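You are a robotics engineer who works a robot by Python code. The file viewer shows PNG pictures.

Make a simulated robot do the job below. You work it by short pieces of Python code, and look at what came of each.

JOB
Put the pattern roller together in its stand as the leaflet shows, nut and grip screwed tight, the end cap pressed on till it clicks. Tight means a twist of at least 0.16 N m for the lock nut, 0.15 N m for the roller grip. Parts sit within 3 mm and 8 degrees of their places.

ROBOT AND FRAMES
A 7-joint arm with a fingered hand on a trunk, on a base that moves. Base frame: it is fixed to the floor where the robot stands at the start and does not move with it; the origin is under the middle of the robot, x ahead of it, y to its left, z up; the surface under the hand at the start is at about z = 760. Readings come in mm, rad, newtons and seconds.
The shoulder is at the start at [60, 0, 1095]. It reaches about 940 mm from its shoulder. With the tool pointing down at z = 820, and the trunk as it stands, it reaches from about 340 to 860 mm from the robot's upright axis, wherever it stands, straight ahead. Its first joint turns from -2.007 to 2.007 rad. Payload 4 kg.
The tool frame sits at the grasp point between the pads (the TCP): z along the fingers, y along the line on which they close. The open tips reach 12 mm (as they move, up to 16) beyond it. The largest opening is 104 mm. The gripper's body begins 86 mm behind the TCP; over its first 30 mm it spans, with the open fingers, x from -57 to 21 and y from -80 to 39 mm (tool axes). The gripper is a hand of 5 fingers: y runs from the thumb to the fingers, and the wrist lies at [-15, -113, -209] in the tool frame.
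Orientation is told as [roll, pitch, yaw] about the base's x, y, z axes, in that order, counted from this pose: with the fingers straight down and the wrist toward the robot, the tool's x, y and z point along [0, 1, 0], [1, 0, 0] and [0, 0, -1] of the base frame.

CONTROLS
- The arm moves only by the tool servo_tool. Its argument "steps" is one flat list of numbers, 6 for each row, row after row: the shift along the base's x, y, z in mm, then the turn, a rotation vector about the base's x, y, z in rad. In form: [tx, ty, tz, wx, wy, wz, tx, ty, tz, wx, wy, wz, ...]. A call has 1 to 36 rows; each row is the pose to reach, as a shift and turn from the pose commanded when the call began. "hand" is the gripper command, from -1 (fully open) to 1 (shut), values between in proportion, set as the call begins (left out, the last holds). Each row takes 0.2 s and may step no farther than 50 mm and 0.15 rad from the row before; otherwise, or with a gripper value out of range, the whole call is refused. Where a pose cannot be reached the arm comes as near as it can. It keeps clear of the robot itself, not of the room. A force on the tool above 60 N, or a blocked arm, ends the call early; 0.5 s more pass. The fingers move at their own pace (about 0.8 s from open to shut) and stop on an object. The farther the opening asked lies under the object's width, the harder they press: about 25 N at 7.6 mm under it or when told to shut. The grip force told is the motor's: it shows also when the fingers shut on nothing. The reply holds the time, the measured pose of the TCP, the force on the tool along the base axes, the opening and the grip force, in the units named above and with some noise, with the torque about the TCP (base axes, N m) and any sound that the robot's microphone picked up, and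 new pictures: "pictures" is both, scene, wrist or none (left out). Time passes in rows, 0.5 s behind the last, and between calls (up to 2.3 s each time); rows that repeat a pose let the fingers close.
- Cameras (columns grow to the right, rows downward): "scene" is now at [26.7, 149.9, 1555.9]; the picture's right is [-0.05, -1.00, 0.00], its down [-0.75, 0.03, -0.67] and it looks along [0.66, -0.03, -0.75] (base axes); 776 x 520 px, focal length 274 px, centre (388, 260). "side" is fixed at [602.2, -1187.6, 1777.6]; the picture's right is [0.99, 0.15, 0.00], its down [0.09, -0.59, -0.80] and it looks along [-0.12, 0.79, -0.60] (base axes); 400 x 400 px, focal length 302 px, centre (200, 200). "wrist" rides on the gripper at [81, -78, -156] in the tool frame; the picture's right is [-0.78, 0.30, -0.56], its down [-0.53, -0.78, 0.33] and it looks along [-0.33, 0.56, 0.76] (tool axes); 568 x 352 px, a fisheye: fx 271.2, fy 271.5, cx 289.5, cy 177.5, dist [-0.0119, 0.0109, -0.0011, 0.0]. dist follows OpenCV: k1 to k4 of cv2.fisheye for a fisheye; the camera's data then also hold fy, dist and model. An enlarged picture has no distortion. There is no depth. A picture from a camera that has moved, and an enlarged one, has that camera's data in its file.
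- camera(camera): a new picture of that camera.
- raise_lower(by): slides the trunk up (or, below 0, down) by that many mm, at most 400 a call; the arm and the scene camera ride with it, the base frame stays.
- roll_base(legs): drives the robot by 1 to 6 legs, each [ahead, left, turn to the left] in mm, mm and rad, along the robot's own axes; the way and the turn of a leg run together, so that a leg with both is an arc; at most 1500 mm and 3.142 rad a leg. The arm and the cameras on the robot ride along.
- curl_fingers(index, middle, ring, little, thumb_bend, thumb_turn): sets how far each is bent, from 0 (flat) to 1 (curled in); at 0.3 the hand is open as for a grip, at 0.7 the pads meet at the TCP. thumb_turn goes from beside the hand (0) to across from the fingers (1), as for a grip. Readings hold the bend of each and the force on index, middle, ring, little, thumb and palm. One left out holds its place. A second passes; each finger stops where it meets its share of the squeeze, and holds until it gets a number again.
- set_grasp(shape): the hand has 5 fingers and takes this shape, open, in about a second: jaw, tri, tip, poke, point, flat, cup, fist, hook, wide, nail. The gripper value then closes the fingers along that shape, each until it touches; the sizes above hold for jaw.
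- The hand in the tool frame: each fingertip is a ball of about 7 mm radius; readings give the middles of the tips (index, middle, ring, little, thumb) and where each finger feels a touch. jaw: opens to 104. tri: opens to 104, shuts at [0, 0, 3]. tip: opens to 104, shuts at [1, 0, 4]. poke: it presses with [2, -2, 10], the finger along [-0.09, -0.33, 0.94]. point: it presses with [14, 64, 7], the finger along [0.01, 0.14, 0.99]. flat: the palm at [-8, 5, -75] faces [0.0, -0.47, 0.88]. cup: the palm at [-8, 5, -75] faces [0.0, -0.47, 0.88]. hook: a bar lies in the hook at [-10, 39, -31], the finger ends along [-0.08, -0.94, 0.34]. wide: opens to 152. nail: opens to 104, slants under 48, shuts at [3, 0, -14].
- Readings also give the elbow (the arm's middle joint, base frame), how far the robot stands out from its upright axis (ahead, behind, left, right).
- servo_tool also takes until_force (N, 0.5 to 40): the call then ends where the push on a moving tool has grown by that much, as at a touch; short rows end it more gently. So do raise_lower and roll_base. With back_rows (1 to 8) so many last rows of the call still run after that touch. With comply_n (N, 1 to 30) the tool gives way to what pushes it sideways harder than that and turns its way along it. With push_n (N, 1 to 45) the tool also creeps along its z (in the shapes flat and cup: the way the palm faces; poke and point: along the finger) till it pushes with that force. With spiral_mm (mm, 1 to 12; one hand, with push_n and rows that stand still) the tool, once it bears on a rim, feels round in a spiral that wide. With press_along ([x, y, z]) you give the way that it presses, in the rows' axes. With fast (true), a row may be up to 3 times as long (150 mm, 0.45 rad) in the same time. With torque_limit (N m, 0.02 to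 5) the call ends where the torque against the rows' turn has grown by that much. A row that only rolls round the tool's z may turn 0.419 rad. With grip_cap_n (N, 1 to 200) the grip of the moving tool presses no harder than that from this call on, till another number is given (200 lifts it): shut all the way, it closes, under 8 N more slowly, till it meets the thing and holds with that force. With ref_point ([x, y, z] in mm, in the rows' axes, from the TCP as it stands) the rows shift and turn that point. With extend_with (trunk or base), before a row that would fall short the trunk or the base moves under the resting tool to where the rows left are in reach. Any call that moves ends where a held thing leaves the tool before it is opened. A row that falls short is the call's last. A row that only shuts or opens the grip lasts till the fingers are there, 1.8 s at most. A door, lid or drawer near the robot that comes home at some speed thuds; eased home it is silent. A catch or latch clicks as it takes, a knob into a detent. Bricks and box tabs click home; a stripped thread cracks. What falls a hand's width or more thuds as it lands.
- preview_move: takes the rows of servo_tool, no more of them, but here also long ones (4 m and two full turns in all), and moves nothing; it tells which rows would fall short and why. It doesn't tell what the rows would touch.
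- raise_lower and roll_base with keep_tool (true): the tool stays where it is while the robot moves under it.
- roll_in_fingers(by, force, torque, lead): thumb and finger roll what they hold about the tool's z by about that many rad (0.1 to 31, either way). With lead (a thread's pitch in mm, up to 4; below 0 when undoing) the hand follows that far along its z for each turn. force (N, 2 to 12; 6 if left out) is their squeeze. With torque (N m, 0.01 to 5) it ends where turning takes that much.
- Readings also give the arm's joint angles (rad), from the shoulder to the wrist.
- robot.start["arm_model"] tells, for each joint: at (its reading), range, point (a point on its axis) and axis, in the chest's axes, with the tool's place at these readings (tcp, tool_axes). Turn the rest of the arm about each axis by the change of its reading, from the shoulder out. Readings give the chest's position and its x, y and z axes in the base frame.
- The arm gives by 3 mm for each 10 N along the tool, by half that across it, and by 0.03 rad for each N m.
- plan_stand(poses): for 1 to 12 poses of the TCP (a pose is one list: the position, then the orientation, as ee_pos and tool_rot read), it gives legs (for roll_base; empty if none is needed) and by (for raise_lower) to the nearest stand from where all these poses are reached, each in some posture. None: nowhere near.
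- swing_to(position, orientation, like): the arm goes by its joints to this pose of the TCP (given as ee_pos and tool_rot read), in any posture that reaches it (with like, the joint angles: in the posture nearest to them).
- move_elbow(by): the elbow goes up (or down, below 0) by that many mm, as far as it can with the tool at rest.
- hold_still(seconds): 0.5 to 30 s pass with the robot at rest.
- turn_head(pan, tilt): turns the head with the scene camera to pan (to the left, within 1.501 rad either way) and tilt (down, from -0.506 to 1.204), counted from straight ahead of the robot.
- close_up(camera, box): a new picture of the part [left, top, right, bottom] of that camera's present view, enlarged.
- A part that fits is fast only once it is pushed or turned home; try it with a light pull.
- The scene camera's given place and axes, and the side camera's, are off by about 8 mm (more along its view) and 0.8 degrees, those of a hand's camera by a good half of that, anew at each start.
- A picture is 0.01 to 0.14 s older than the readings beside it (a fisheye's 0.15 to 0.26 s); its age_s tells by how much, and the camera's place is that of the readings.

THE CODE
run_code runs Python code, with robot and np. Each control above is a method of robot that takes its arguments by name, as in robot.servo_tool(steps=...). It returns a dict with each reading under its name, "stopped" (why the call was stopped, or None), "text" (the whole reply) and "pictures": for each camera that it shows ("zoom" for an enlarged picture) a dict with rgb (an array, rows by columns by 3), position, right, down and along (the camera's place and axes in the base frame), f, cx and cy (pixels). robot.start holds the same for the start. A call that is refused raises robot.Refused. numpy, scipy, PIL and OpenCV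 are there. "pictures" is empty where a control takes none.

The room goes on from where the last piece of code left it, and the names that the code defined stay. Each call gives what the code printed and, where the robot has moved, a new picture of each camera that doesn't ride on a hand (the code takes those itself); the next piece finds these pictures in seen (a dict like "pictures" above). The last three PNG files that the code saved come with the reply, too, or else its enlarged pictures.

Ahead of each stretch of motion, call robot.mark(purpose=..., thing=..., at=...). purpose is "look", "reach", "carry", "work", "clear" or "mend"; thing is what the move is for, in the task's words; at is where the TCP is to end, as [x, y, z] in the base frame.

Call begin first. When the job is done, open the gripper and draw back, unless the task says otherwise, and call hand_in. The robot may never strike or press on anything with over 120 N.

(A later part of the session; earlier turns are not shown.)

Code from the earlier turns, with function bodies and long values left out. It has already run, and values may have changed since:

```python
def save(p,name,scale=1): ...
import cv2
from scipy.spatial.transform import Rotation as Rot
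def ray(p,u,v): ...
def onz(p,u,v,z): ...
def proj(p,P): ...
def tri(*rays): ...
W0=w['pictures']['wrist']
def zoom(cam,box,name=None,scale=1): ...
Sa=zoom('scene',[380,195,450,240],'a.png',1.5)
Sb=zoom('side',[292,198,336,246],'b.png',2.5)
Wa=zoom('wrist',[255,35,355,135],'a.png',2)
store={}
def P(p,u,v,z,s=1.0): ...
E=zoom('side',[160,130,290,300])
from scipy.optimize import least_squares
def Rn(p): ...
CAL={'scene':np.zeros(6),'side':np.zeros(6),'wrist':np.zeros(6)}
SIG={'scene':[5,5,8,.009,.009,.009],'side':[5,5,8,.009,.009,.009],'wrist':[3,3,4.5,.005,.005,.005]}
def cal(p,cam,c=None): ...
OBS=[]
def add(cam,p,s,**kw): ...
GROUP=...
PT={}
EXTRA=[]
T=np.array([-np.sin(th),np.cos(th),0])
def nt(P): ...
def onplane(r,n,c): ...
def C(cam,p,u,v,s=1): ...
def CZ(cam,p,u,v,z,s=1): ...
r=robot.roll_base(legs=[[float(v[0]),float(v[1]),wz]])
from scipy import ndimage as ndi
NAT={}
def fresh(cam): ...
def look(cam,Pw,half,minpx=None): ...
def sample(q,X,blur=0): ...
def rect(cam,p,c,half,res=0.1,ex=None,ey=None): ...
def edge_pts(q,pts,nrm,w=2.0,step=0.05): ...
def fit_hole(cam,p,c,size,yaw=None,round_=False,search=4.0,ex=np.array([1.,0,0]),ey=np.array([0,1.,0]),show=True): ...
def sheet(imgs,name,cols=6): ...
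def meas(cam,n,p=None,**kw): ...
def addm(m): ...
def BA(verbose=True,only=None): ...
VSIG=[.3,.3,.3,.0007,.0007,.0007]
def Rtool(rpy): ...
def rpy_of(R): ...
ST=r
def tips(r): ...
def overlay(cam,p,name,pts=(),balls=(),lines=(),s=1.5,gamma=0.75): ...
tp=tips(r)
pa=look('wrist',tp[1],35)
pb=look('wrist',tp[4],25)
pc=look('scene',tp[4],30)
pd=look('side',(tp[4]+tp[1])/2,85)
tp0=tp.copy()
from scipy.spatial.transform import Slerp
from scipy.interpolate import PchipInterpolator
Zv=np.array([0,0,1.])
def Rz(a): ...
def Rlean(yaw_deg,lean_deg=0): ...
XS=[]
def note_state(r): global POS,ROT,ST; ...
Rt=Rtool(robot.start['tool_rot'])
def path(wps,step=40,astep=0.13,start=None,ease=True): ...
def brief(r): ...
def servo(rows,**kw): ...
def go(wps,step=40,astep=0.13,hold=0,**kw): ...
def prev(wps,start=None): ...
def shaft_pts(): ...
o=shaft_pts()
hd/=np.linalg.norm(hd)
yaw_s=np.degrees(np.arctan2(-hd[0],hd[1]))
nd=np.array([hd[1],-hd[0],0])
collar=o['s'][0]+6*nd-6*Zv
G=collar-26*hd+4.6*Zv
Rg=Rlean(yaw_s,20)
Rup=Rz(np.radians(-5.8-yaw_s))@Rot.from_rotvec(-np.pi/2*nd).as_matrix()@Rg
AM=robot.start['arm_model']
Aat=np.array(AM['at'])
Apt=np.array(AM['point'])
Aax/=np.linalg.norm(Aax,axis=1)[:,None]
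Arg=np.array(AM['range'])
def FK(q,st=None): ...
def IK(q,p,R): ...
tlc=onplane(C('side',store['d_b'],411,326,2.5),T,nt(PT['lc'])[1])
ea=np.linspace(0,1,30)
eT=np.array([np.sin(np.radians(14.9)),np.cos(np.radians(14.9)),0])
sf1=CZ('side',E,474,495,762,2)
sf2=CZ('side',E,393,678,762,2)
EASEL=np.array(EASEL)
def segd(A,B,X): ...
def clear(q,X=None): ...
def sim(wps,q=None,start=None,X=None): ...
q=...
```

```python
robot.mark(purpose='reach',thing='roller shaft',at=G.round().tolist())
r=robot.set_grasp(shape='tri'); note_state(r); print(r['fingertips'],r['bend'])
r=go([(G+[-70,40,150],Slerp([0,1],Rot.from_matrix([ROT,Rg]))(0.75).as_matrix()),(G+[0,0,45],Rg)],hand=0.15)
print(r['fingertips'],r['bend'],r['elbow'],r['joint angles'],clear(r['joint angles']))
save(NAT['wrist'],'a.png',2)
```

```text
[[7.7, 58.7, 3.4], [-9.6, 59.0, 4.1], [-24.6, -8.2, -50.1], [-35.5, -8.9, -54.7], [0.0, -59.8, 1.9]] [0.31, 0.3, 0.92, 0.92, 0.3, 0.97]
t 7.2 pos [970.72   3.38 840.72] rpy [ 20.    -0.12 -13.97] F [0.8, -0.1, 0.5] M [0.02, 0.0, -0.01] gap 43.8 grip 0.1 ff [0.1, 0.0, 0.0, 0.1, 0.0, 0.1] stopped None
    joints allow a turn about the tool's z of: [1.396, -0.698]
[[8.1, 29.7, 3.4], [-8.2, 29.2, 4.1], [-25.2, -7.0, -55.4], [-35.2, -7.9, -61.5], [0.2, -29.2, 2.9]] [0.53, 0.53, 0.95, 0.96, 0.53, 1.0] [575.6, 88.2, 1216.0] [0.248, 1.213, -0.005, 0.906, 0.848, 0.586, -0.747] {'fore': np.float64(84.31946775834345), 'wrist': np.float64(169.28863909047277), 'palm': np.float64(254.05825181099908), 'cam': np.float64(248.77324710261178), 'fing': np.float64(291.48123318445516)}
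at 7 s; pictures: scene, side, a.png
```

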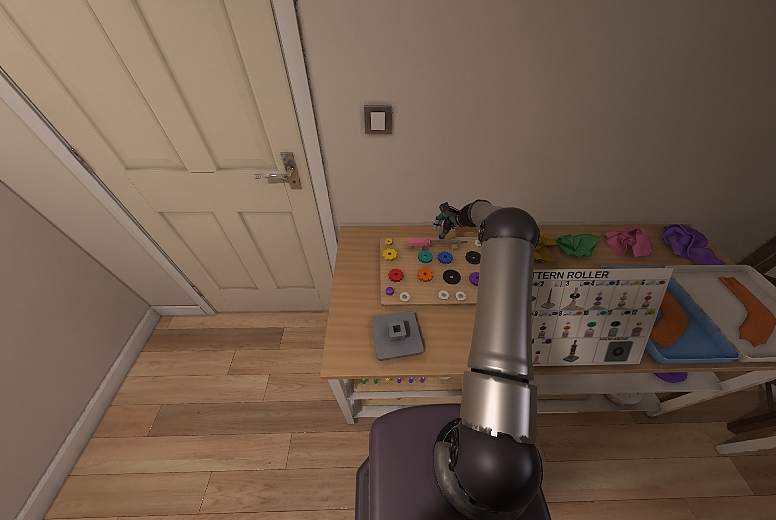

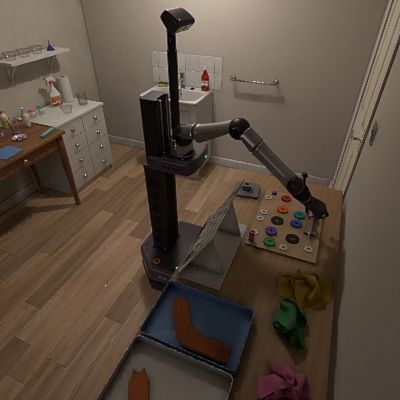

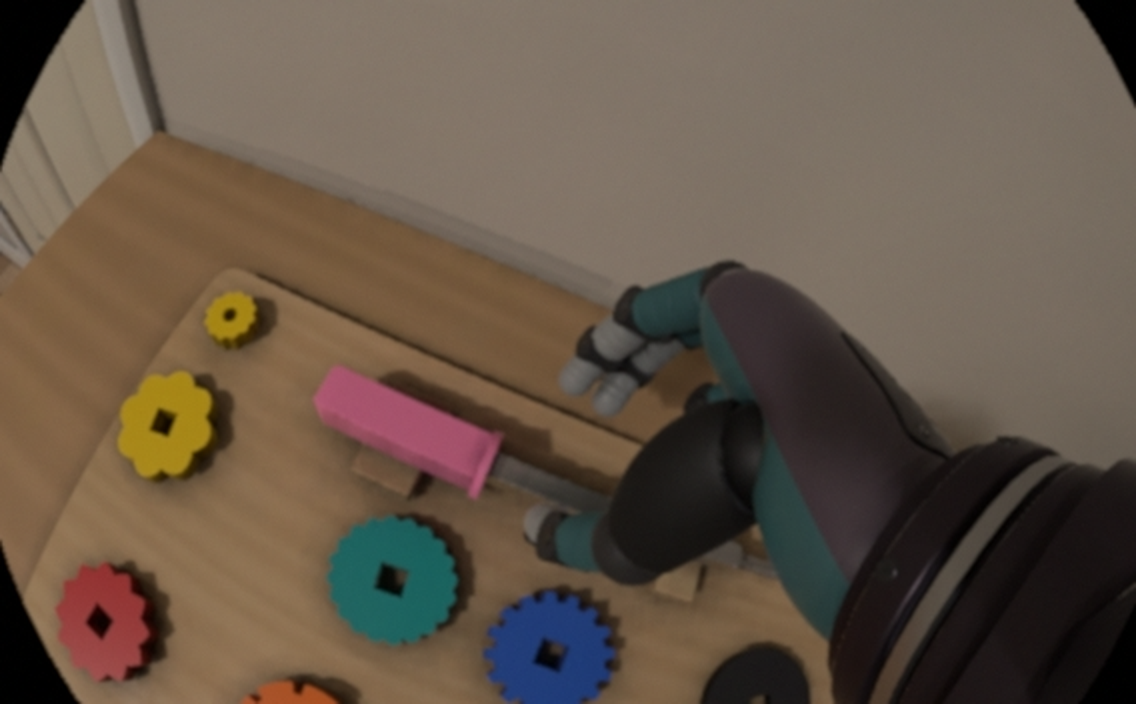

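```python
fresh('scene')
zoom('scene',[528,262,676,345],'a.png',1.8)
M2=[meas('wrist',n) for n in ['nut','yel','red','teal','blue']]+[meas('scene',n) for n in ['teal','org','blk2','blue','hole']]
for m in M2: addm(m)
sheet([m['img'] for m in M2],'c.png',5)
BA(only=['hole','blue','w1','teal','fi','fm','fr','ft','tc'])
store['w2_h']=zoom('wrist',[150,170,320,280],'b.png',2)
```

```text
wrist nut [1030.87  184.58  781.17] d [-2.59  2.11  0.  ] yaw 0.0 size 8.76 rms 0.01
wrist yel [964.16 198.56 780.58] d [-2.79  1.84  0.  ] yaw -2.7 size 12.78 rms 0.01
wrist red [860.69 203.85 780.6 ] d [-3.24  1.74  0.  ] yaw -22.3 size 12.68 rms 0.03
wrist teal [918.36  67.6  780.59] d [-3.06  1.13  0.  ] yaw -8.3 size 12.84 rms 0.01
wrist blue [894.62  -5.27 780.58] d [-3.31  0.89  0.  ] yaw -17.3 size 12.84 rms 0.01
scene teal [920.86  66.07 780.59] d [-0.57 -0.4   0.  ] yaw -8.2 size 12.67 rms 0.06
scene org [838.18  98.11 780.6 ] d [-0.53 -0.46  0.  ] yaw 25.3 size 12.70 rms 0.04
scene blk2 [ 869.87 -115.85  776.59] d [-0.75 -0.15  0.  ] yaw 5.4 size 12.80 rms 0.05
scene blue [897.23  -6.4  780.58] d [-0.69 -0.23  0.  ] yaw -18.8 size 12.60 rms 0.07
scene hole [644.31 265.48 807.96] d [-0.55 -0.26  0.  ] yaw -5.9 size 22.52 rms 0.05
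scene [-7.31  1.19 -6.66] [ -9.68   1.86 -18.46] sd [0.97 0.84 1.1 ] [0.89 0.97 1.01]
side [-3.28 -0.18 -3.45] [-4.3  -5.45  1.26] sd [2.13 1.69 1.87] [0.97 1.36 0.98]
wrist [-0.32 -1.97 -8.69] [-2.14  0.79 -0.06] sd [0.55 0.57 0.84] [0.95 0.87 1.04]
views (sigmas) [0.45 0.   1.34 0.47 3.09 0.86 0.11]
blue [896.42  -5.36 782.11] [0.65 0.59 0.73] max res 0.31 [np.float64(-18.6), np.float64(-17.1), np.float64(-16.8), np.float64(-17.5), np.float64(-17.3), np.float64(-17.3), np.float64(-18.8)]
fi [ 757.33  170.4  1040.62] [0.68 0.66 0.81] max res 0.00 None
fm [ 755.35  151.32 1036.1 ] [0.58 0.61 0.68] max res 1.83 None
fr [ 751.04  137.06 1042.62] [0.64 0.71 0.77] max res 0.00 None
ft [ 642.23  192.14 1041.48] [0.59 0.6  0.63] max res 1.08 None
hole [645.32 265.01 809.25] [0.65 0.61 0.68] max res 0.73 [np.float64(-6.0), np.float64(-5.6), np.float64(-5.7), np.float64(-5.7), np.float64(-6.3), np.float64(-5.9)]
tc [585.43 505.12 760.12] [0.9  0.86 0.9 ] max res 0.08 None
teal [919.92  66.73 782.11] [0.65 0.59 0.73] max res 0.20 [np.float64(-8.1), np.float64(-8.0), np.float64(-9.9), np.float64(-8.3), np.float64(-8.2)]
w1 [768.   198.59 777.24] [0.64 0.59 0.7 ] max res 0.18 [np.float64(0.0), np.float64(0.0), np.float64(-0.0), np.float64(0.0), np.float64(0.0)]
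at 7 s; pictures: a.png, c.png, b.png
```

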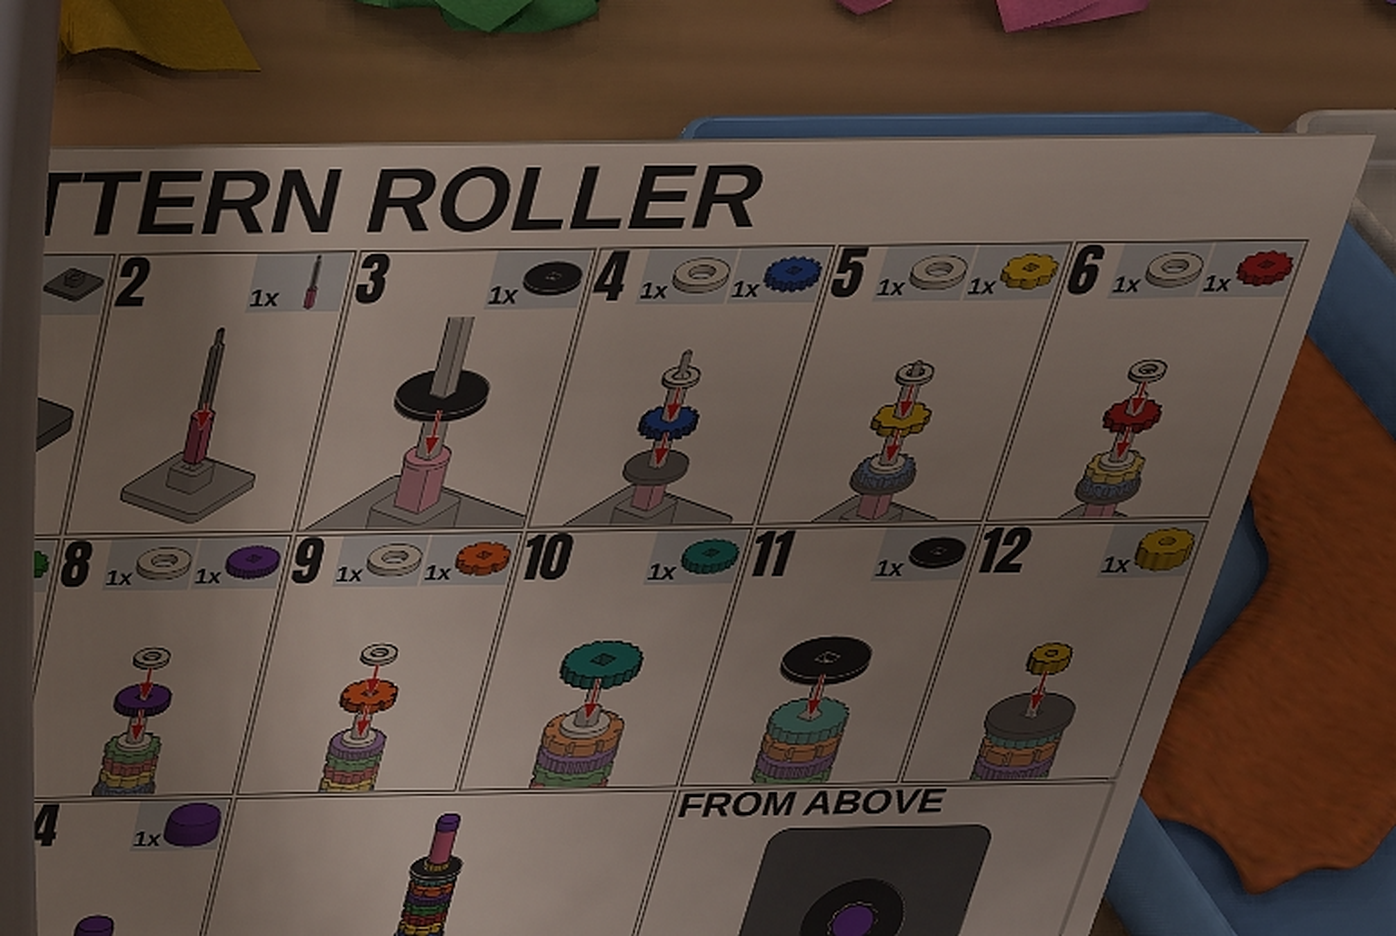

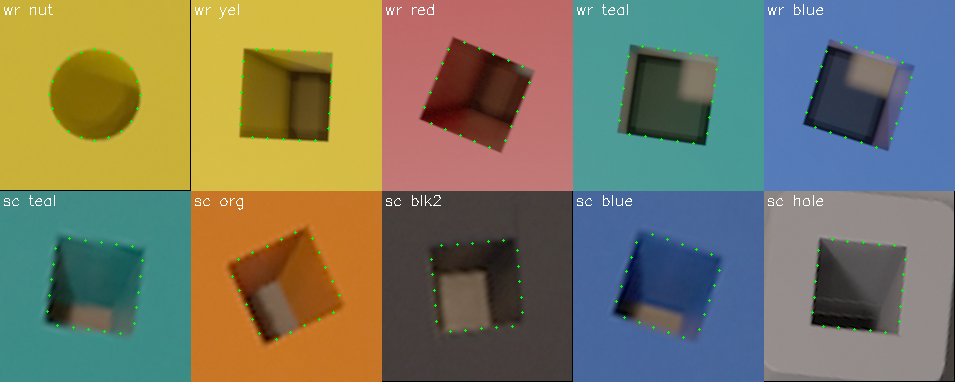

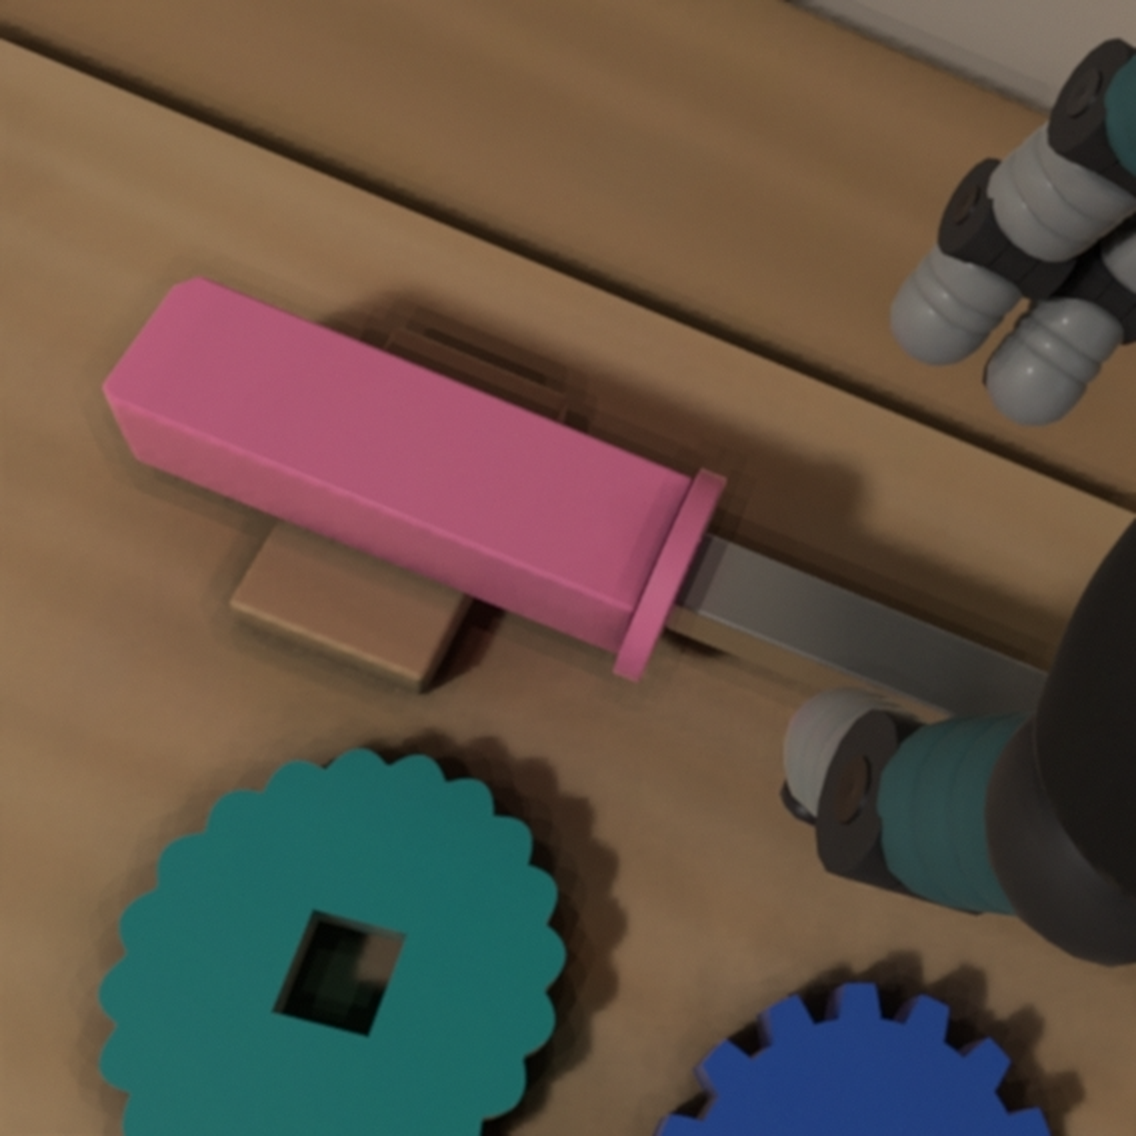

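```python
for c in CAL:
    if len(CAL[c])==6: CAL[c]=np.r_[CAL[c],0]; SIG[c]=list(SIG[c])+[0.01]
def cal(p,cam,c=None):
    c=CAL[cam] if c is None else c
    R0=Rn(p); R=R0@Rot.from_rotvec(c[3:6]).as_matrix()
    q=dict(p); q['position']=np.array(p['position'])+R0@c[:3]; q['right'],q['down'],q['along']=R.T
    q['f']=p['f']*(1+c[6]); q['fy']=p.get('fy',p['f'])*(1+c[6])
    return q
def BA(verbose=True,only=None):
    names=sorted({o[2] for o in OBS})
    for n in names:
        if n not in PT:
            rs=[ray(cal(o[1],o[0]),o[3],o[4]) for o in OBS if o[2]==n]
            if max(np.linalg.norm(a[0]-rs[0][0]) for a in rs)>30: PT[n]=tri(*rs)[0]
            else: o,d=rs[0]; PT[n]=o+d*(785-o[2])/d[2]
    cams=list(CAL); views=[]; pre=[]
    for cam,q,n,u,v in OBS:
        key=(cam,)+tuple(np.round(q['position'],1))
        if key not in views: views.append(key)
        R0=Rn(q); o,d=ray(q,u,v); pre.append((cams.index(cam),R0,o,R0.T@d,names.index(n),views.index(key)))
    ci,R0,O,Dc,ni,vi=[np.array([a[k] for a in pre]) for k in range(6)]
    S=np.array([SIG[c] for c in cams]); nc=7*len(cams); nv=6*len(views)
    SV=np.array([[1e-3]*3+[1e-6]*3 if k[0]=='side' else VSIG for k in views])
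    x0=np.concatenate([CAL[c]/np.array(SIG[c]) for c in cams]+[np.zeros(nv)]+[PT[n] for n in names])
    def err(x):
        C7=(x[:nc].reshape(-1,7)*S)[ci]; Cc=C7[:,:6]+(x[nc:nc+nv].reshape(-1,6)*SV)[vi]; X=x[nc+nv:].reshape(-1,3)
        D=Dc.copy(); D[:,2]*=1+C7[:,6]; D/=np.linalg.norm(D,axis=1)[:,None]
        d=np.einsum('nij,nj->ni',R0,Rot.from_rotvec(Cc[:,3:]).apply(D)); o=O+np.einsum('nij,nj->ni',R0,Cc[:,:3])
        v=X[ni]-o; return np.cross(v,d),np.linalg.norm(v,axis=1),X
    man=np.array([4. if o[2][0]=='f' or o[2] in('tc','lc') else 1. for o in OBS])
    def f(x):
        e,L,X=err(x)
        r=[(e/(man*np.sqrt(0.06**2+(L*0.00015)**2))[:,None]).ravel(),x[:nc+nv]]
        for g,l in GROUP.items():
            z=np.array([X[names.index(n),2] for n in l if n in names])
            if len(z): r.append((z-z.mean())/0.05)
        for fn in EXTRA: r.append(np.atleast_1d(fn({n:X[i] for i,n in enumerate(names)})))
        return np.concatenate(r)
    s=least_squares(f,x0,loss='soft_l1',f_scale=2.5)
    e,L,X=err(s.x)
    for i,c in enumerate(cams): CAL[c]=s.x[7*i:7*i+7]*S[i]
    for i,n in enumerate(names): PT[n]=X[i]
    sd=np.sqrt(np.diag(np.linalg.pinv(s.jac.T@s.jac)))
    if verbose:
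        print('cost %.1f'%s.cost)
        for i,c in enumerate(cams): print(c,CAL[c][:3],CAL[c][3:]*1000,'sd',sd[7*i:7*i+3]*S[i][:3],sd[7*i+3:7*i+7]*S[i][3:]*1000)
        print('views (sigmas)',np.abs(s.x[nc:nc+nv].reshape(-1,6)).max(1))
        for i,n in enumerate(names):
            if only is None or n in only: print(n,X[i],sd[nc+nv+3*i:nc+nv+3*i+3],'max res %.2f'%np.linalg.norm(e[ni==i],axis=1).max())
tp1=POS+np.array(ST['fingertips'])@ROT.T
add('wrist',store['w2_h'],2,fi2=(938,317),fm2=(1033,378)); PT['fi2']=tp1[0].copy();PT['fm2']=tp1[1].copy()
EXTRA.append(lambda X:np.r_[X['fi2']-tp1[0],X['fm2']-tp1[1]]/1.0)
BA(only=['hole','blue','w1','teal','tc'])
print([PT[k]-tp0[i] for k,i in dict(fi=0,fm=1,fr=2,ft=4).items()],PT['fi2']-tp1[0],PT['fm2']-tp1[1])
print(np.array(XS))
```

```text
cost 40.2
scene [-7.65 -0.25 -4.9 ] [-11.19   2.3  -18.6   -3.56] sd [1.09 1.05 2.7 ] [1.15 1.07 1.06 3.17]
side [-5.98  4.02 -0.25] [-2.29 -3.41 -0.28  0.35] sd [2.73 1.99 6.4 ] [1.15 1.7  1.05 4.52]
wrist [ 0.08 -2.37 -8.2 ] [-3.81  0.58 -0.02 -3.11] sd [0.5  0.53 0.99] [1.15 0.91 1.05 2.09]
views (sigmas) [0.18 0.   1.2  0.2  2.51 0.64 0.17]
blue [896.2   -5.79 782.11] [0.63 0.52 0.81] max res 0.17
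hole [645.26 265.02 809.09] [0.66 0.64 0.75] max res 0.29
tc [585.68 505.83 759.27] [1.27 1.38 1.49] max res 0.35
teal [919.76  66.45 782.1 ] [0.62 0.52 0.81] max res 0.14
w1 [767.91 198.5  777.09] [0.64 0.59 0.78] max res 0.05
[array([-0.12, -0.89,  0.48]), array([ 0.45, -1.45, -0.24]), array([ 0.28, -0.3 ,  0.46]), array([ 0.77, -0.17,  0.32])] [-0.75  1.06 -0.65] [-0.22  0.19 -0.18]
[[  81.21  -78.43 -155.34   -0.67    0.67    2.51]
 [  80.74  -77.51 -154.9    -0.68    0.67    2.51]
 [  80.74  -77.36 -154.88   -0.68    0.67    2.51]
 [  81.58  -80.66 -154.68   -0.68    0.67    2.51]]
at 7 s; pictures: none, as the robot has not moved
```

```python
print(NAT['wrist']['position'],store['w2_h']['position'],M2[0]['p']['position'],fresh('wrist')['position'])
print(ST['ee_pos'],ST['tool_rot'],ST['time'],ST['chest position'],ST['trunk travel left (down, up)'])
print(FK(ST['joint angles'])[0])
print(robot.preview_move(steps=[0,0,0,0,0,0]))
print(tips(ST))
```

```text
[ 899.8   44.9 1013.9] [ 899.8   44.9 1013.9] [ 899.8   44.9 1013.9] [ 899.8   44.9 1013.9]
[972.5, 2.4, 840.7] [0.35, -0.001, -0.245] 7.2 [229.0, 257.3, 1093.5] [-675.0, 315.0]
[970.35   3.66 841.49]
{'stopped': None, 'text': 'every row is in reach\nfingertips at the last pose, as now bent (base frame): [[1001.0, 5.0, 840.0], [998.0, -11.0, 834.0], [954.0, -36.0, 884.0], [950.0, -48.0, 887.0], [942.0, 11.0, 838.0]]', 'every row is in reach': '', 'fingertips at the last pose, as now bent (base frame)': [[1001.0, 5.0, 840.0], [998.0, -11.0, 834.0], [954.0, -36.0, 884.0], [950.0, -48.0, 887.0], [942.0, 11.0, 838.0]], 'pictures': {}}
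[[1003.44    3.71  840.31]
 [ 999.31  -10.79  834.07]
 [ 955.32  -37.29  884.09]
 [ 951.66  -48.21  886.39]
 [ 944.46   10.63  838.02]]
at 7 s; pictures: scene, side
```

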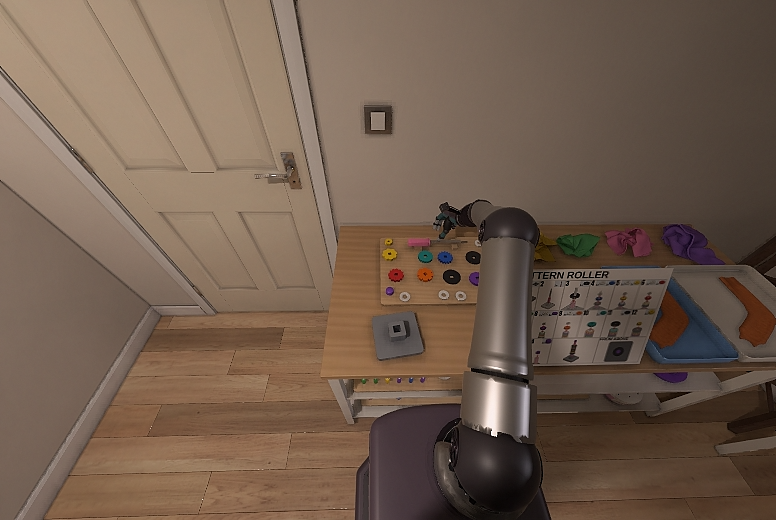

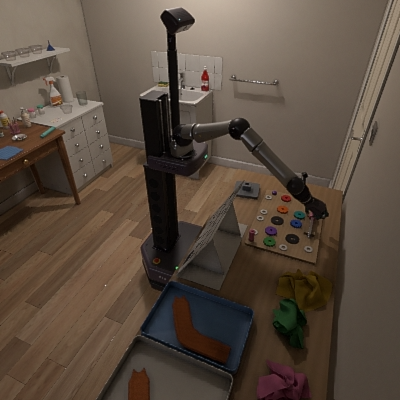

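```python
VSIG=[.5,.5,.5,.0008,.0008,.0008]
BA(only=['hole','teal'])
def img_edges(q,X,Tn,wpx,gam=True):
    """for 3D points X with tangents Tn: nearest strong picture edge along the normal"""
    uv=proj(q,X); t_=proj(q,X+Tn*0.1)-uv; t_/=np.linalg.norm(t_,axis=1)[:,None]+1e-12; nr=np.c_[-t_[:,1],t_[:,0]]
    s=np.arange(-wpx-2,wpx+2.01,0.25); im=np.sqrt(q['rgb'].astype(np.float32)+4); im=cv2.GaussianBlur(im,(0,0),0.9)
    v=0
    for dt in (-1.5,0,1.5):
        pp=uv[:,None,:]+s[None,:,None]*nr[:,None,:]+dt*t_[:,None,:]-0.5
        v=v+np.stack([ndi.map_coordinates(im[...,k],[pp[...,1],pp[...,0]],order=1,mode='nearest') for k in range(3)],-1)/3
    g=np.linalg.norm(ndi.gaussian_filter1d(v,2,axis=1,order=1),axis=2)
    off=np.zeros(len(X));wt=np.zeros(len(X)); H,W=im.shape[:2]
    for j,gi in enumerate(g):
        gw=gi*np.exp(-0.5*(s/wpx)**2); i=8+int(np.argmax(gw[8:-8]))
        lo,hi=i-6,i+7; ww=np.maximum(gi[lo:hi]-0.6*gi[i],0)
        if gi[i]>=gi[i-2] and gi[i]>=gi[i+2] and 2<uv[j,0]<W-2 and 2<uv[j,1]<H-2:
            off[j]=(s[lo:hi]*ww).sum()/max(ww.sum(),1e-9); wt[j]=gi[i]
    return uv+off[:,None]*nr,nr,wt
def fit_model(x0,views,model,sig,wins=(2.0,1.2,0.7,0.5),thr=0.012):
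    """views: [(cam,pic,key)], model(x,key)->(X,T); windows in mm"""
    x=np.array(x0,float); sig=np.array(sig,float); qs=[cal(p,c) for c,p,k in views]
    for wmm in wins:
        E_=[]
        for q,(c,p,k) in zip(qs,views):
            X,Tn=model(x,k); sc=q['f']/np.mean((X-q['position'])@q['along'])
            e,nr,wt=img_edges(q,X,Tn,max(2.0,wmm*sc)); E_.append((e,nr,(wt>thr)*1.0,sc))
        def f(y):
            out=[(y-x0)/sig]
            for q,(c,p,k),(e,nr,wt,sc) in zip(qs,views,E_):
                out.append(((proj(q,model(y,k)[0])-e)*nr).sum(1)*wt/max(0.5,0.06*sc,0.25*wmm*sc if wmm>1 else 0))
            return np.concatenate(out)
        s=least_squares(f,x,loss='cauchy',f_scale=1.5,x_scale=sig); x=s.x
    sd=np.sqrt(np.diag(np.linalg.pinv(s.jac.T@s.jac))); res=np.abs(s.fun[len(x):])
    return x,sd,'inliers %d of %d'%(((res<2)&(res>0)).sum(),len(res))
def lines(segs,n=14):
    X=[];Tn=[]
    for A,B in segs:
        A=np.array(A,float);B=np.array(B,float)
        for a in np.linspace(0,1,n): X.append(A+(B-A)*a);Tn.append((B-A)/np.linalg.norm(B-A))
    return np.array(X),np.array(Tn)
# shaft frame: e0 = far side, e1 = up (as it lies), e2 = toward the thread
RS0=np.stack([nd,Zv,-hd],1); print(np.linalg.det(RS0))
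def hedge(i,j,w,a,b): return ([i*w/2,j*w/2,a],[i*w/2,j*w/2,b])
def m_lie(x,k):
    Wh,Ws=x[6],x[7]
    if k=='w2': sg=[hedge(1,1,Wh,-76,-8),hedge(-1,-1,Wh,-74,-8),hedge(-1,1,Wh,-76,-8),hedge(1,1,Ws,5,45),hedge(-1,1,Ws,5,38)]
    elif k=='side': sg=[hedge(1,1,Wh,-76,-14),hedge(-1,1,Wh,-76,-14),hedge(1,1,Ws,5,115),hedge(-1,1,Ws,5,115)]
    else: sg=[hedge(1,1,Wh,-76,-8),hedge(-1,-1,Wh,-76,-8),hedge(1,1,Ws,8,115),hedge(-1,1,Ws,8,115),hedge(-1,-1,Ws,8,85)]
    X,Tn=lines(sg); R=RS0@Rot.from_rotvec(x[3:6]).as_matrix(); return X@R.T+collar+RS0@x[:3],Tn@R.T
store['s2_shaft']=look('scene',collar-20*hd,110)
views=[('wrist',store['w2_h'],'w2'),('wrist',Wa,'w0'),('side',Sb,'side'),('scene',Sa,'s0')]
x,sd,info=fit_model([-1.5,1.5,0,0,0,0,21.7,12],views,m_lie,[3,3,.01,.02,.02,.02,1,1]); print(x,sd,info,x[3:6]*1000)
sheet([overlay(c,p,None,pts=m_lie(x,k)[0],s=1) for c,p,k in views],'a.png',2)
xl=x; RS=RS0@Rot.from_rotvec(x[3:6]).as_matrix(); OS=collar+RS0@x[:3]
def loc(r_,ax,val):
    P_=onplane(r_,RS[:,ax],OS@RS[:,ax]+val); return RS.T@(P_-OS)
print('steel start',loc(C('wrist',store['w2_h'],677,607,2),1,6),'handle top end',loc(C('wrist',store['w2_h'],634,608,2),1,x[6]/2),loc(C('wrist',store['w2_h'],104,388,2),1,x[6]/2),loc(C('wrist',store['w2_h'],195,278,2),1,x[6]/2))
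print('tip',RS.T@(shaft_pts()['tip'][0]-OS),RS.T@(shaft_pts()['e'][0]-OS),OS)
```

```text
cost 35.6
scene [-7.66  0.36 -5.32] [-10.45   2.2  -18.5   -2.57] sd [1.23 1.13 2.98] [1.25 1.24 1.2  3.47]
side [-5.79  3.19  0.06] [-2.76 -3.43 -0.27  0.04] sd [2.85 2.03 6.42] [1.16 1.79 1.15 4.57]
wrist [-0.16 -2.25 -8.36] [-3.02  0.79  0.29 -2.06] sd [0.57 0.6  1.06] [1.27 1.01 1.2  2.19]
views (sigmas) [0.24 0.   0.91 0.2  1.83 0.55 0.16]
hole [645.42 265.11 809.09] [0.68 0.67 0.81] max res 0.26
teal [919.99  66.57 782.11] [0.65 0.56 0.87] max res 0.12
1.0
[-2.92  1.87  0.    0.01 -0.    0.02 21.67 11.76] [0.04 0.06 0.01 0.   0.   0.   0.04 0.04] inliers 180 of 266 [ 8.14 -2.08 18.  ]
steel start [-6.15  6.   -0.55] handle top end [-10.04  10.83  -5.96] [ -9.32  10.83 -83.93] [ 10.25  10.83 -82.31]
tip [ -0.32   2.34 150.7 ] [ -5.25   5.25 123.25] [975.21  30.08 792.52]
at 7 s; pictures: a.png
```

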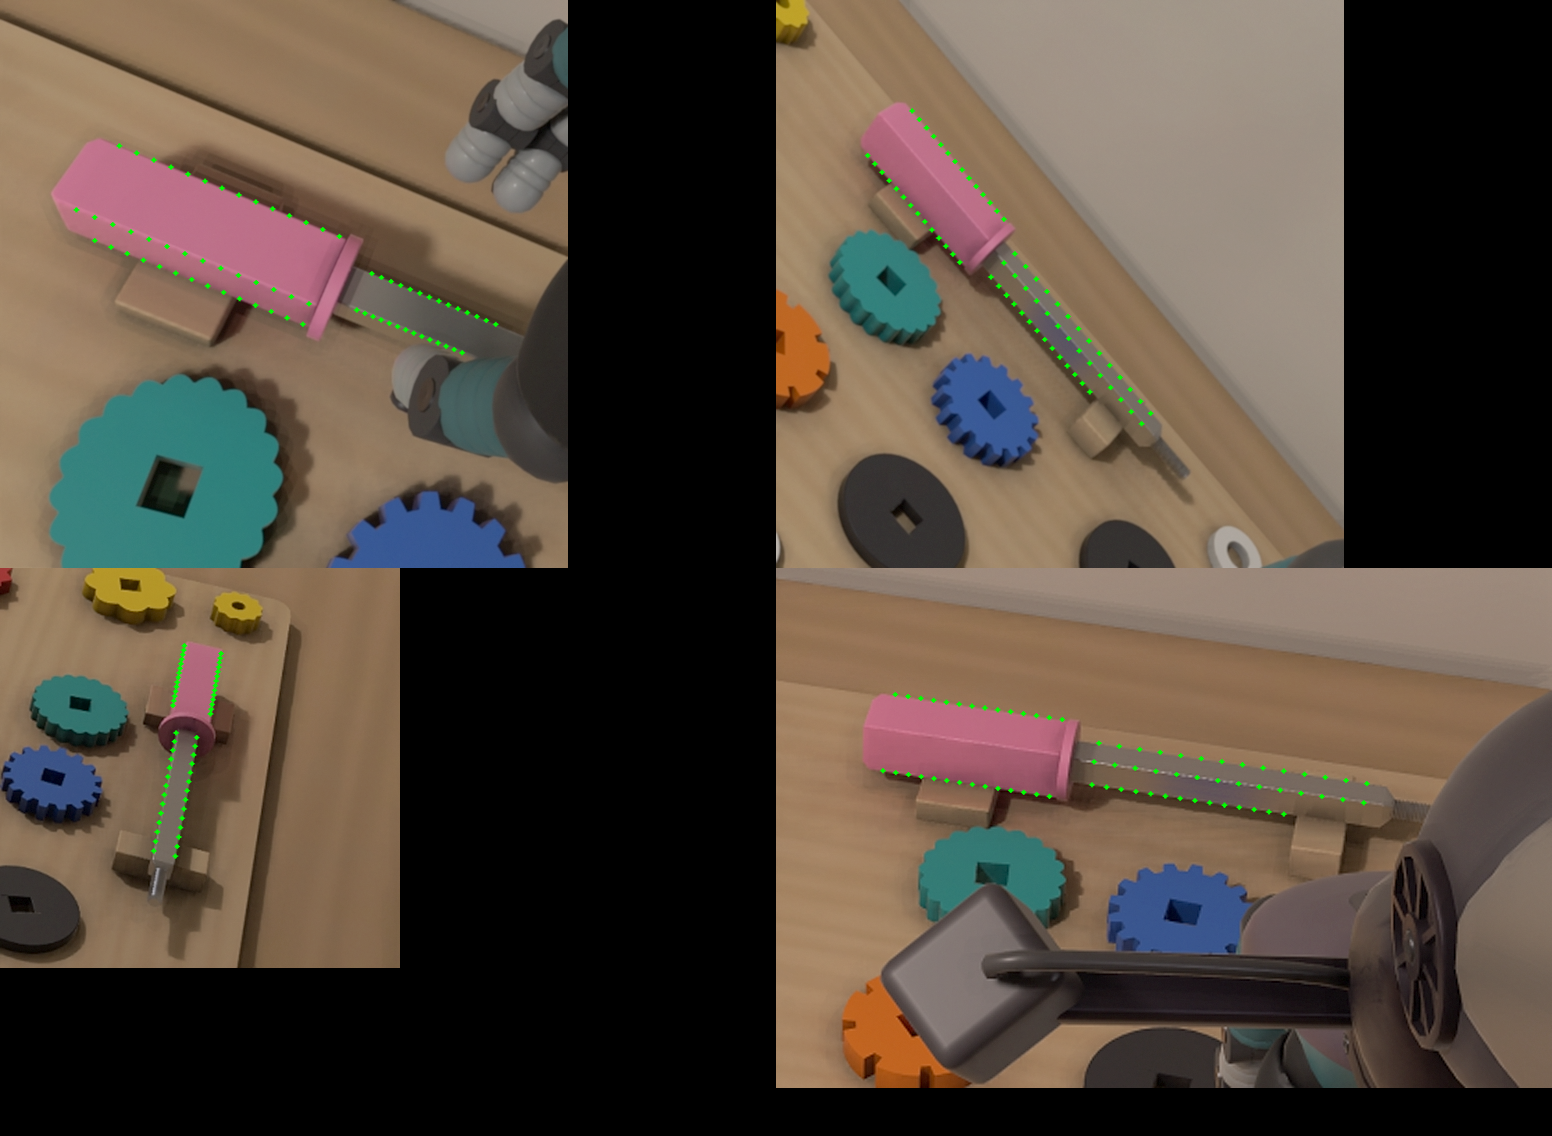

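```python
G=OS+26*RS[:,2]+3.5*Zv-0.6*nd; G[2]=795.8
robot.mark(purpose='reach',thing='roller shaft',at=G.round().tolist())
r=go([(G,Rg)],step=25,until_force=6)
r=servo([[0]*6],hand=1,grip_cap_n=20)
print(r['fingertips'],r['text'])
store['w3_h']=look('wrist',OS-25*RS[:,2],80); save(store['w3_h'],'a.png',2)
```

```text
t 9.7 pos [969.16   4.49 796.51] rpy [ 19.97   0.   -13.55] F [0.2, -0.4, 0.6] M [-0.02, 0.01, 0.02] gap 43.8 grip 0.2 ff [0.0, 0.1, 0.0, 0.1, 0.0, 0.0] stopped None
    joints allow a turn about the tool's z of: [1.396, -0.698]
t 11.8 pos [968.83   4.74 796.04] rpy [ 19.99  -0.01 -13.58] F [-0.1, 0.3, 0.1] M [-0.01, -0.02, 0.03] gap 8.7 grip 20.1 ff [8.8, 9.4, 0.1, 0.1, 18.3, 0.0] stopped None
    mean force: [0.11, 0.17, 0.12]
    touch: [[7.6, 4.7, 3.9], [-9.2, 2.9, 2.3], -, -, [0.1, -6.4, 1.8]]
    joints allow a turn about the tool's z of: [1.396, -0.698]
[[7.4, 9.5, 4.2], [-8.5, 10.0, 3.5], [-25.0, -7.5, -58.7], [-36.3, -8.3, -65.7], [0.4, -11.9, 1.7]] time: 11.8
ee_pos: [968.7, 5.0, 795.8]
tool_rot: [0.35, 0.0, -0.237]
force: [-0.1, 0.3, 0.1]
mean force: [0.11, 0.17, 0.12]
moment: [-0.01, -0.02, 0.03]
finger_gap: 8.7
grip_force: 20.1
shape: tri
bend: [0.68, 0.69, 0.97, 0.99, 0.66, 1.0]
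finger forces: [8.8, 9.4, 0.1, 0.1, 18.3, 0.0]
fingertips: [[7.4, 9.5, 4.2], [-8.5, 10.0, 3.5], [-25.0, -7.5, -58.7], [-36.3, -8.3, -65.7], [0.4, -11.9, 1.7]]
touch: [[7.6, 4.7, 3.9], [-9.2, 2.9, 2.3], -, -, [0.1, -6.4, 1.8]]
joint angles: [0.269, 1.299, 0.04, 0.88, 0.859, 0.541, -0.813]
elbow: [579.4, 79.2, 1187.2]
joints allow a turn about the tool's z of: [1.396, -0.698]
trunk travel left (down, up): [-675.0, 315.0]
robot x, y, heading: [229.6, 257.4, -0.239]
stands out: [831.0, 276.0, 276.0, 276.0]
chest position: [229.1, 257.3, 1093.5]
chest axes: [[0.9715, -0.2369, -0.0024], [0.2369, 0.9715, -0.0001], [0.0023, -0.0005, 1.0]]
head pan, tilt: [-0.047, 0.841]
at 12 s; pictures: scene, side, a.png
```

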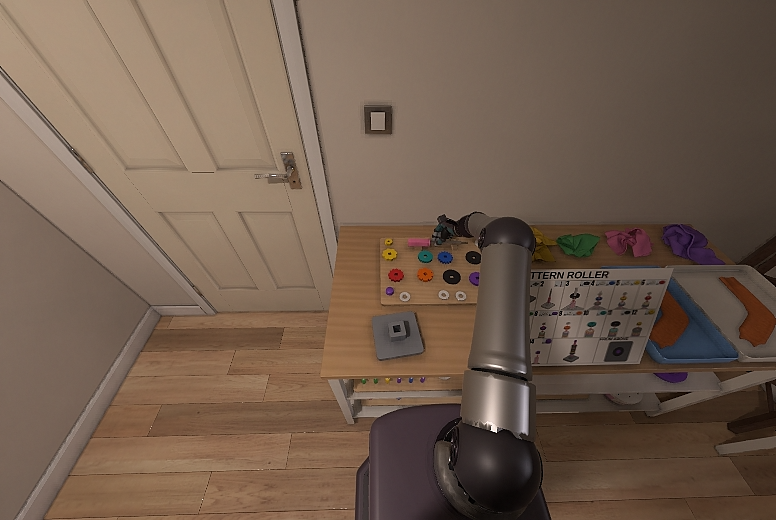

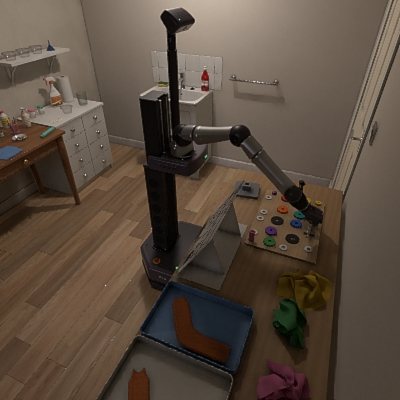

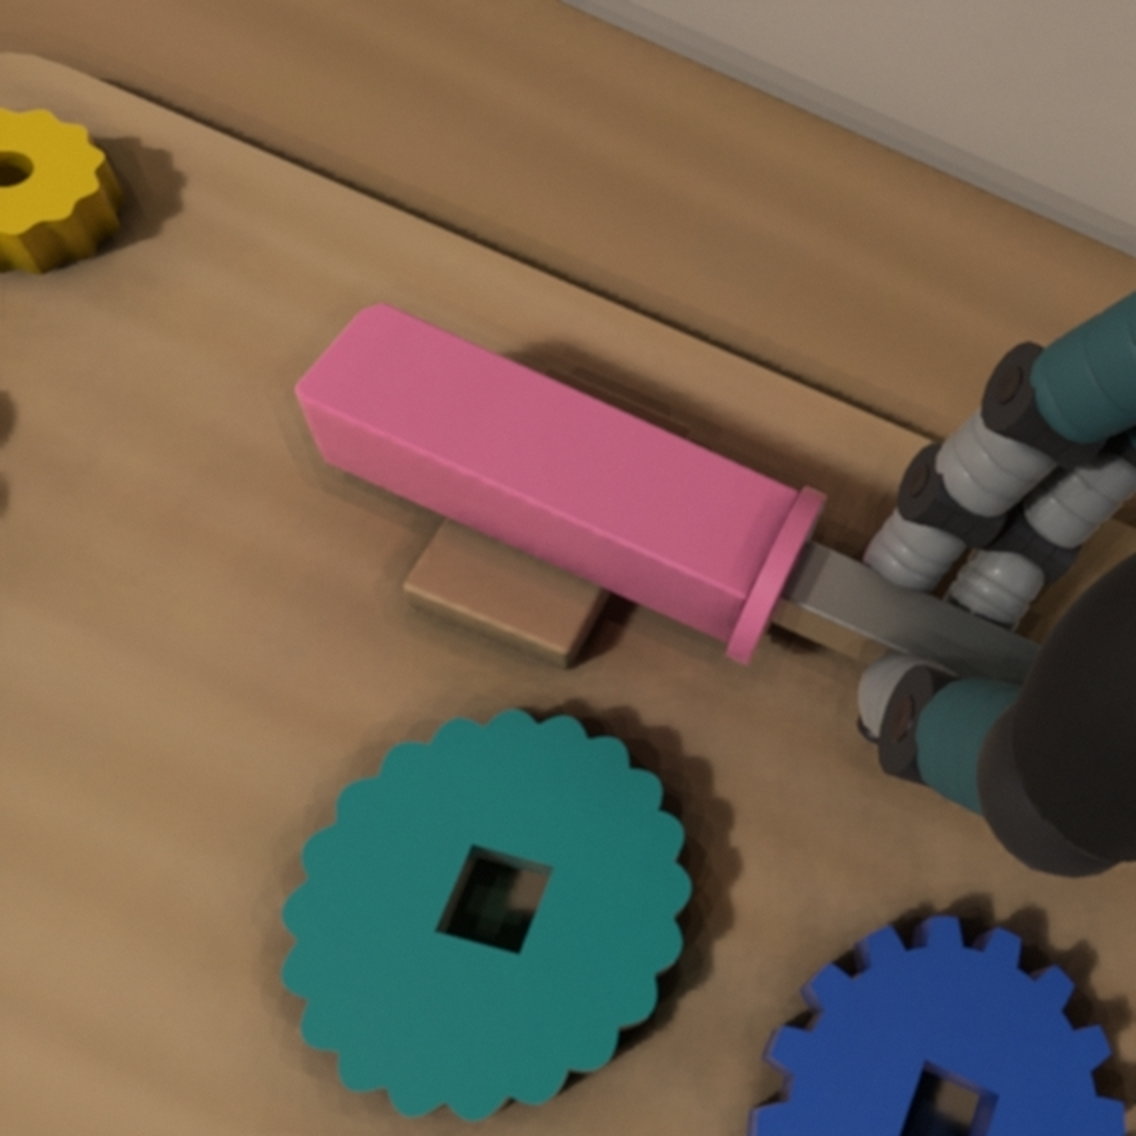

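```python
M3=[meas('wrist',n) for n in ['nut','teal','blue','yel']]
for m in M3: addm(m)
Rin=ROT.T@RS; Oin=ROT.T@(OS-POS)     # shaft frame in the tool frame
RSup=np.stack([Rz(np.radians(-5.8))@[1,0,0],Rz(np.radians(-5.8))@[0,1,0],Zv],1)
Rup=RSup@Rin.T
def tcp_for(Ow,Rt): return Ow-Rt@Oin
H=PT['hole']; Pend=tcp_for(H+[0,0,85+25],Rup); print(Pend,np.degrees(rpy_of(Rup)))
SL=Slerp([0,1],Rot.from_matrix([ROT,Rup]))
wps=[(POS+[0,0,25],ROT),(POS+[-15,12,85],SL(0.1).as_matrix()),(np.array([790,160,975]),SL(0.6).as_matrix()),(Pend+[10,-5,25],Rup),(Pend,Rup)]
rows=path(wps); print(len(rows))
print(robot.preview_move(steps=rows.ravel().tolist())['text'])
for rw in rows[::3]:
    R=Rot.from_rotvec(rw[3:]).as_matrix()@ROT; print(POS+rw[:3]+R@(Oin-85*Rin[:,2]))
```

```text
wrist nut [1033.06  181.29  783.03] d [ 1.8  -0.71  0.  ] yaw 0.0 size 8.65 rms 0.01
wrist teal [921.85  66.05 782.11] d [ 1.86 -0.52  0.  ] yaw -8.5 size 12.69 rms 0.01
wrist blue [898.28  -5.96 782.11] d [ 1.84 -0.35  0.  ] yaw -17.5 size 12.69 rms 0.01
wrist yel [967.36 195.45 782.11] d [ 1.88 -0.72  0.  ] yaw -2.9 size 12.61 rms 0.01
[645.76 268.82 945.19] [-70.48   0.33  -6.83]
17
every row is in reach
fingertips at the last pose, as now bent (base frame): [[655.0, 267.0, 936.0], [654.0, 262.0, 953.0], [645.0, 317.0, 989.0], [644.0, 319.0, 1001.0], [634.0, 269.0, 945.0]]
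[995.64 112.58 811.91]
[958.16 136.55 872.98]
[878.66 185.32 889.37]
[791.84 224.98 880.18]
[717.84 242.37 864.78]
[647.98 263.95 843.  ]
at 12 s; pictures: scene, side, 113_zoom.png, 114_zoom.png, 115_zoom.png
```

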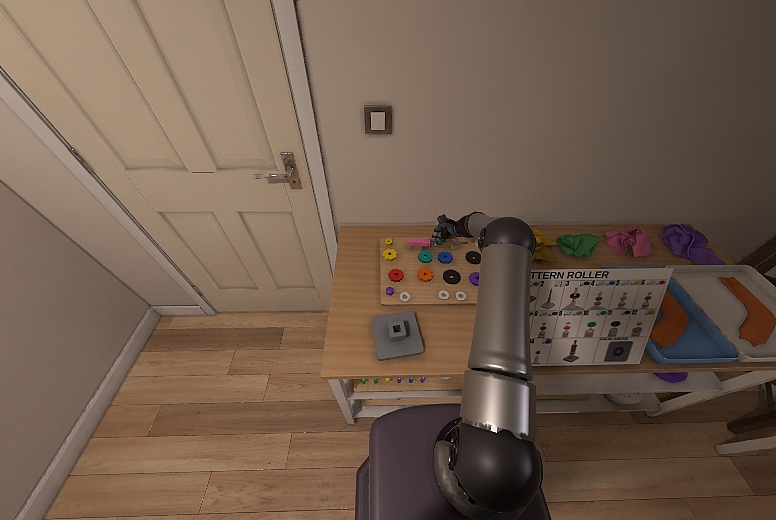

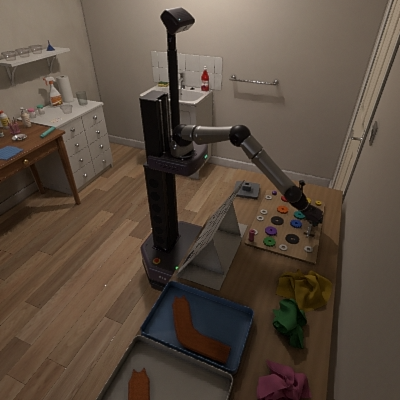

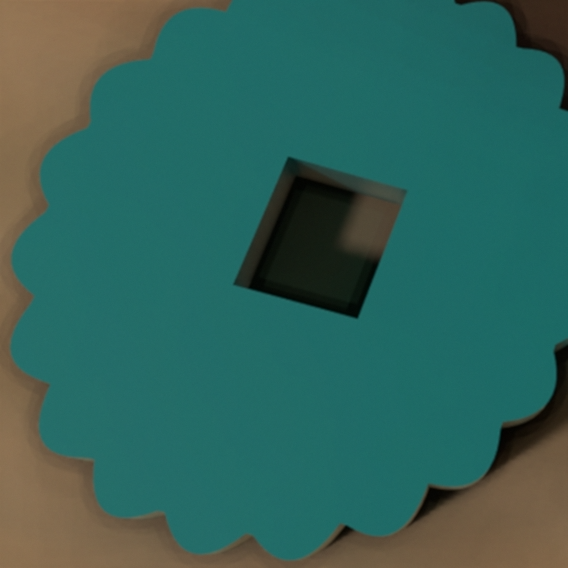

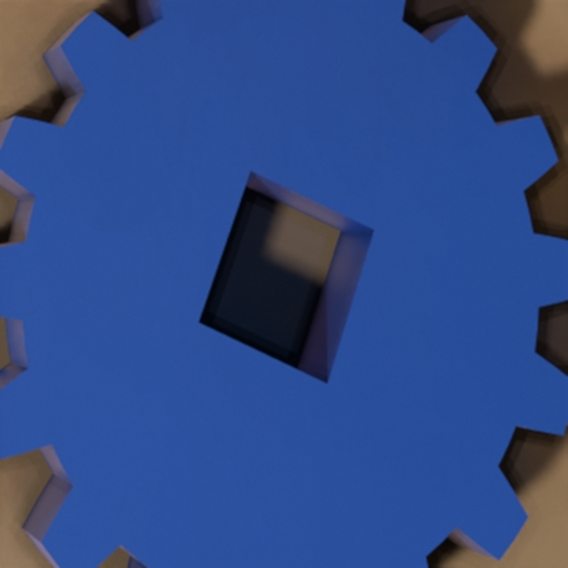

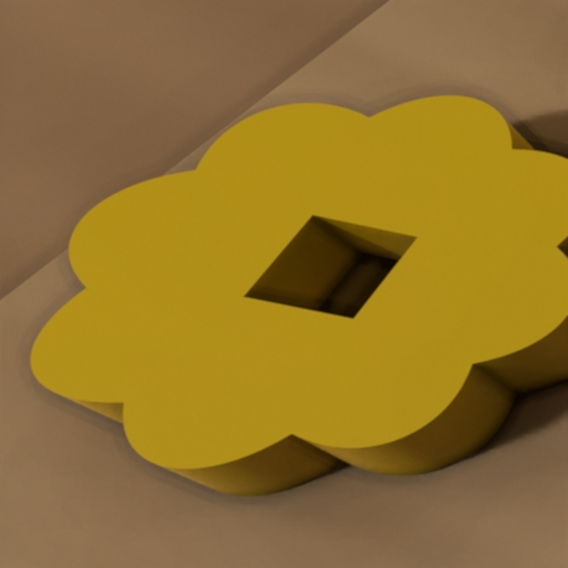

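```python
robot.mark(purpose='carry',thing='roller shaft',at=Pend.round().tolist())
r=servo(rows)
print(r['joint angles'],r['elbow'],r['fingertips'])
print(np.array(XS)[:,:3],np.array(XS)[:,3:]*1000)
save(NAT['wrist'],'a.png',2); fresh('scene'); fresh('side')
store['s4']=look('scene',H+[0,0,60],90); save(store['s4'],'b.png',1.5)
```

```text
t 17.4 pos [645.79 269.68 945.34] rpy [-70.23   0.34  -6.94] F [0.6, 0.4, -1.9] M [-0.03, -0.01, 0.01] gap 7.3 grip 20.1 ff [9.0, 10.0, 0.0, 0.1, 18.8, 0.1] stopped None
    touch: [[9.2, 4.8, 3.0], [-10.1, 4.5, 3.0], -, -, [-0.9, -8.6, 3.1]]
    joints allow a turn about the tool's z of: [2.793, -3.665]
[-1.562, 0.892, -0.731, 2.063, -0.953, 0.927, 1.201] [352.0, 505.6, 1313.7] [[8.7, 9.7, 4.0], [-10.9, 8.3, 3.6], [-24.7, -3.4, -66.0], [-36.9, -5.5, -70.6], [-0.9, -11.8, 1.1]]
[[  81.21  -78.43 -155.34]
 [  80.74  -77.51 -154.9 ]
 [  80.74  -77.36 -154.88]
 [  81.58  -80.66 -154.68]
 [  81.08  -77.9  -155.25]
 [  81.2   -77.58 -155.27]
 [  82.12  -78.49 -155.61]] [[-672.36  670.24 2507.02]
 [-676.11  671.39 2508.55]
 [-675.63  670.26 2509.35]
 [-675.38  671.54 2505.73]
 [-677.43  673.21 2505.04]
 [-677.34  670.91 2505.72]
 [-675.61  671.68 2503.38]]
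at 17 s; pictures: scene, side, a.png, b.png
```

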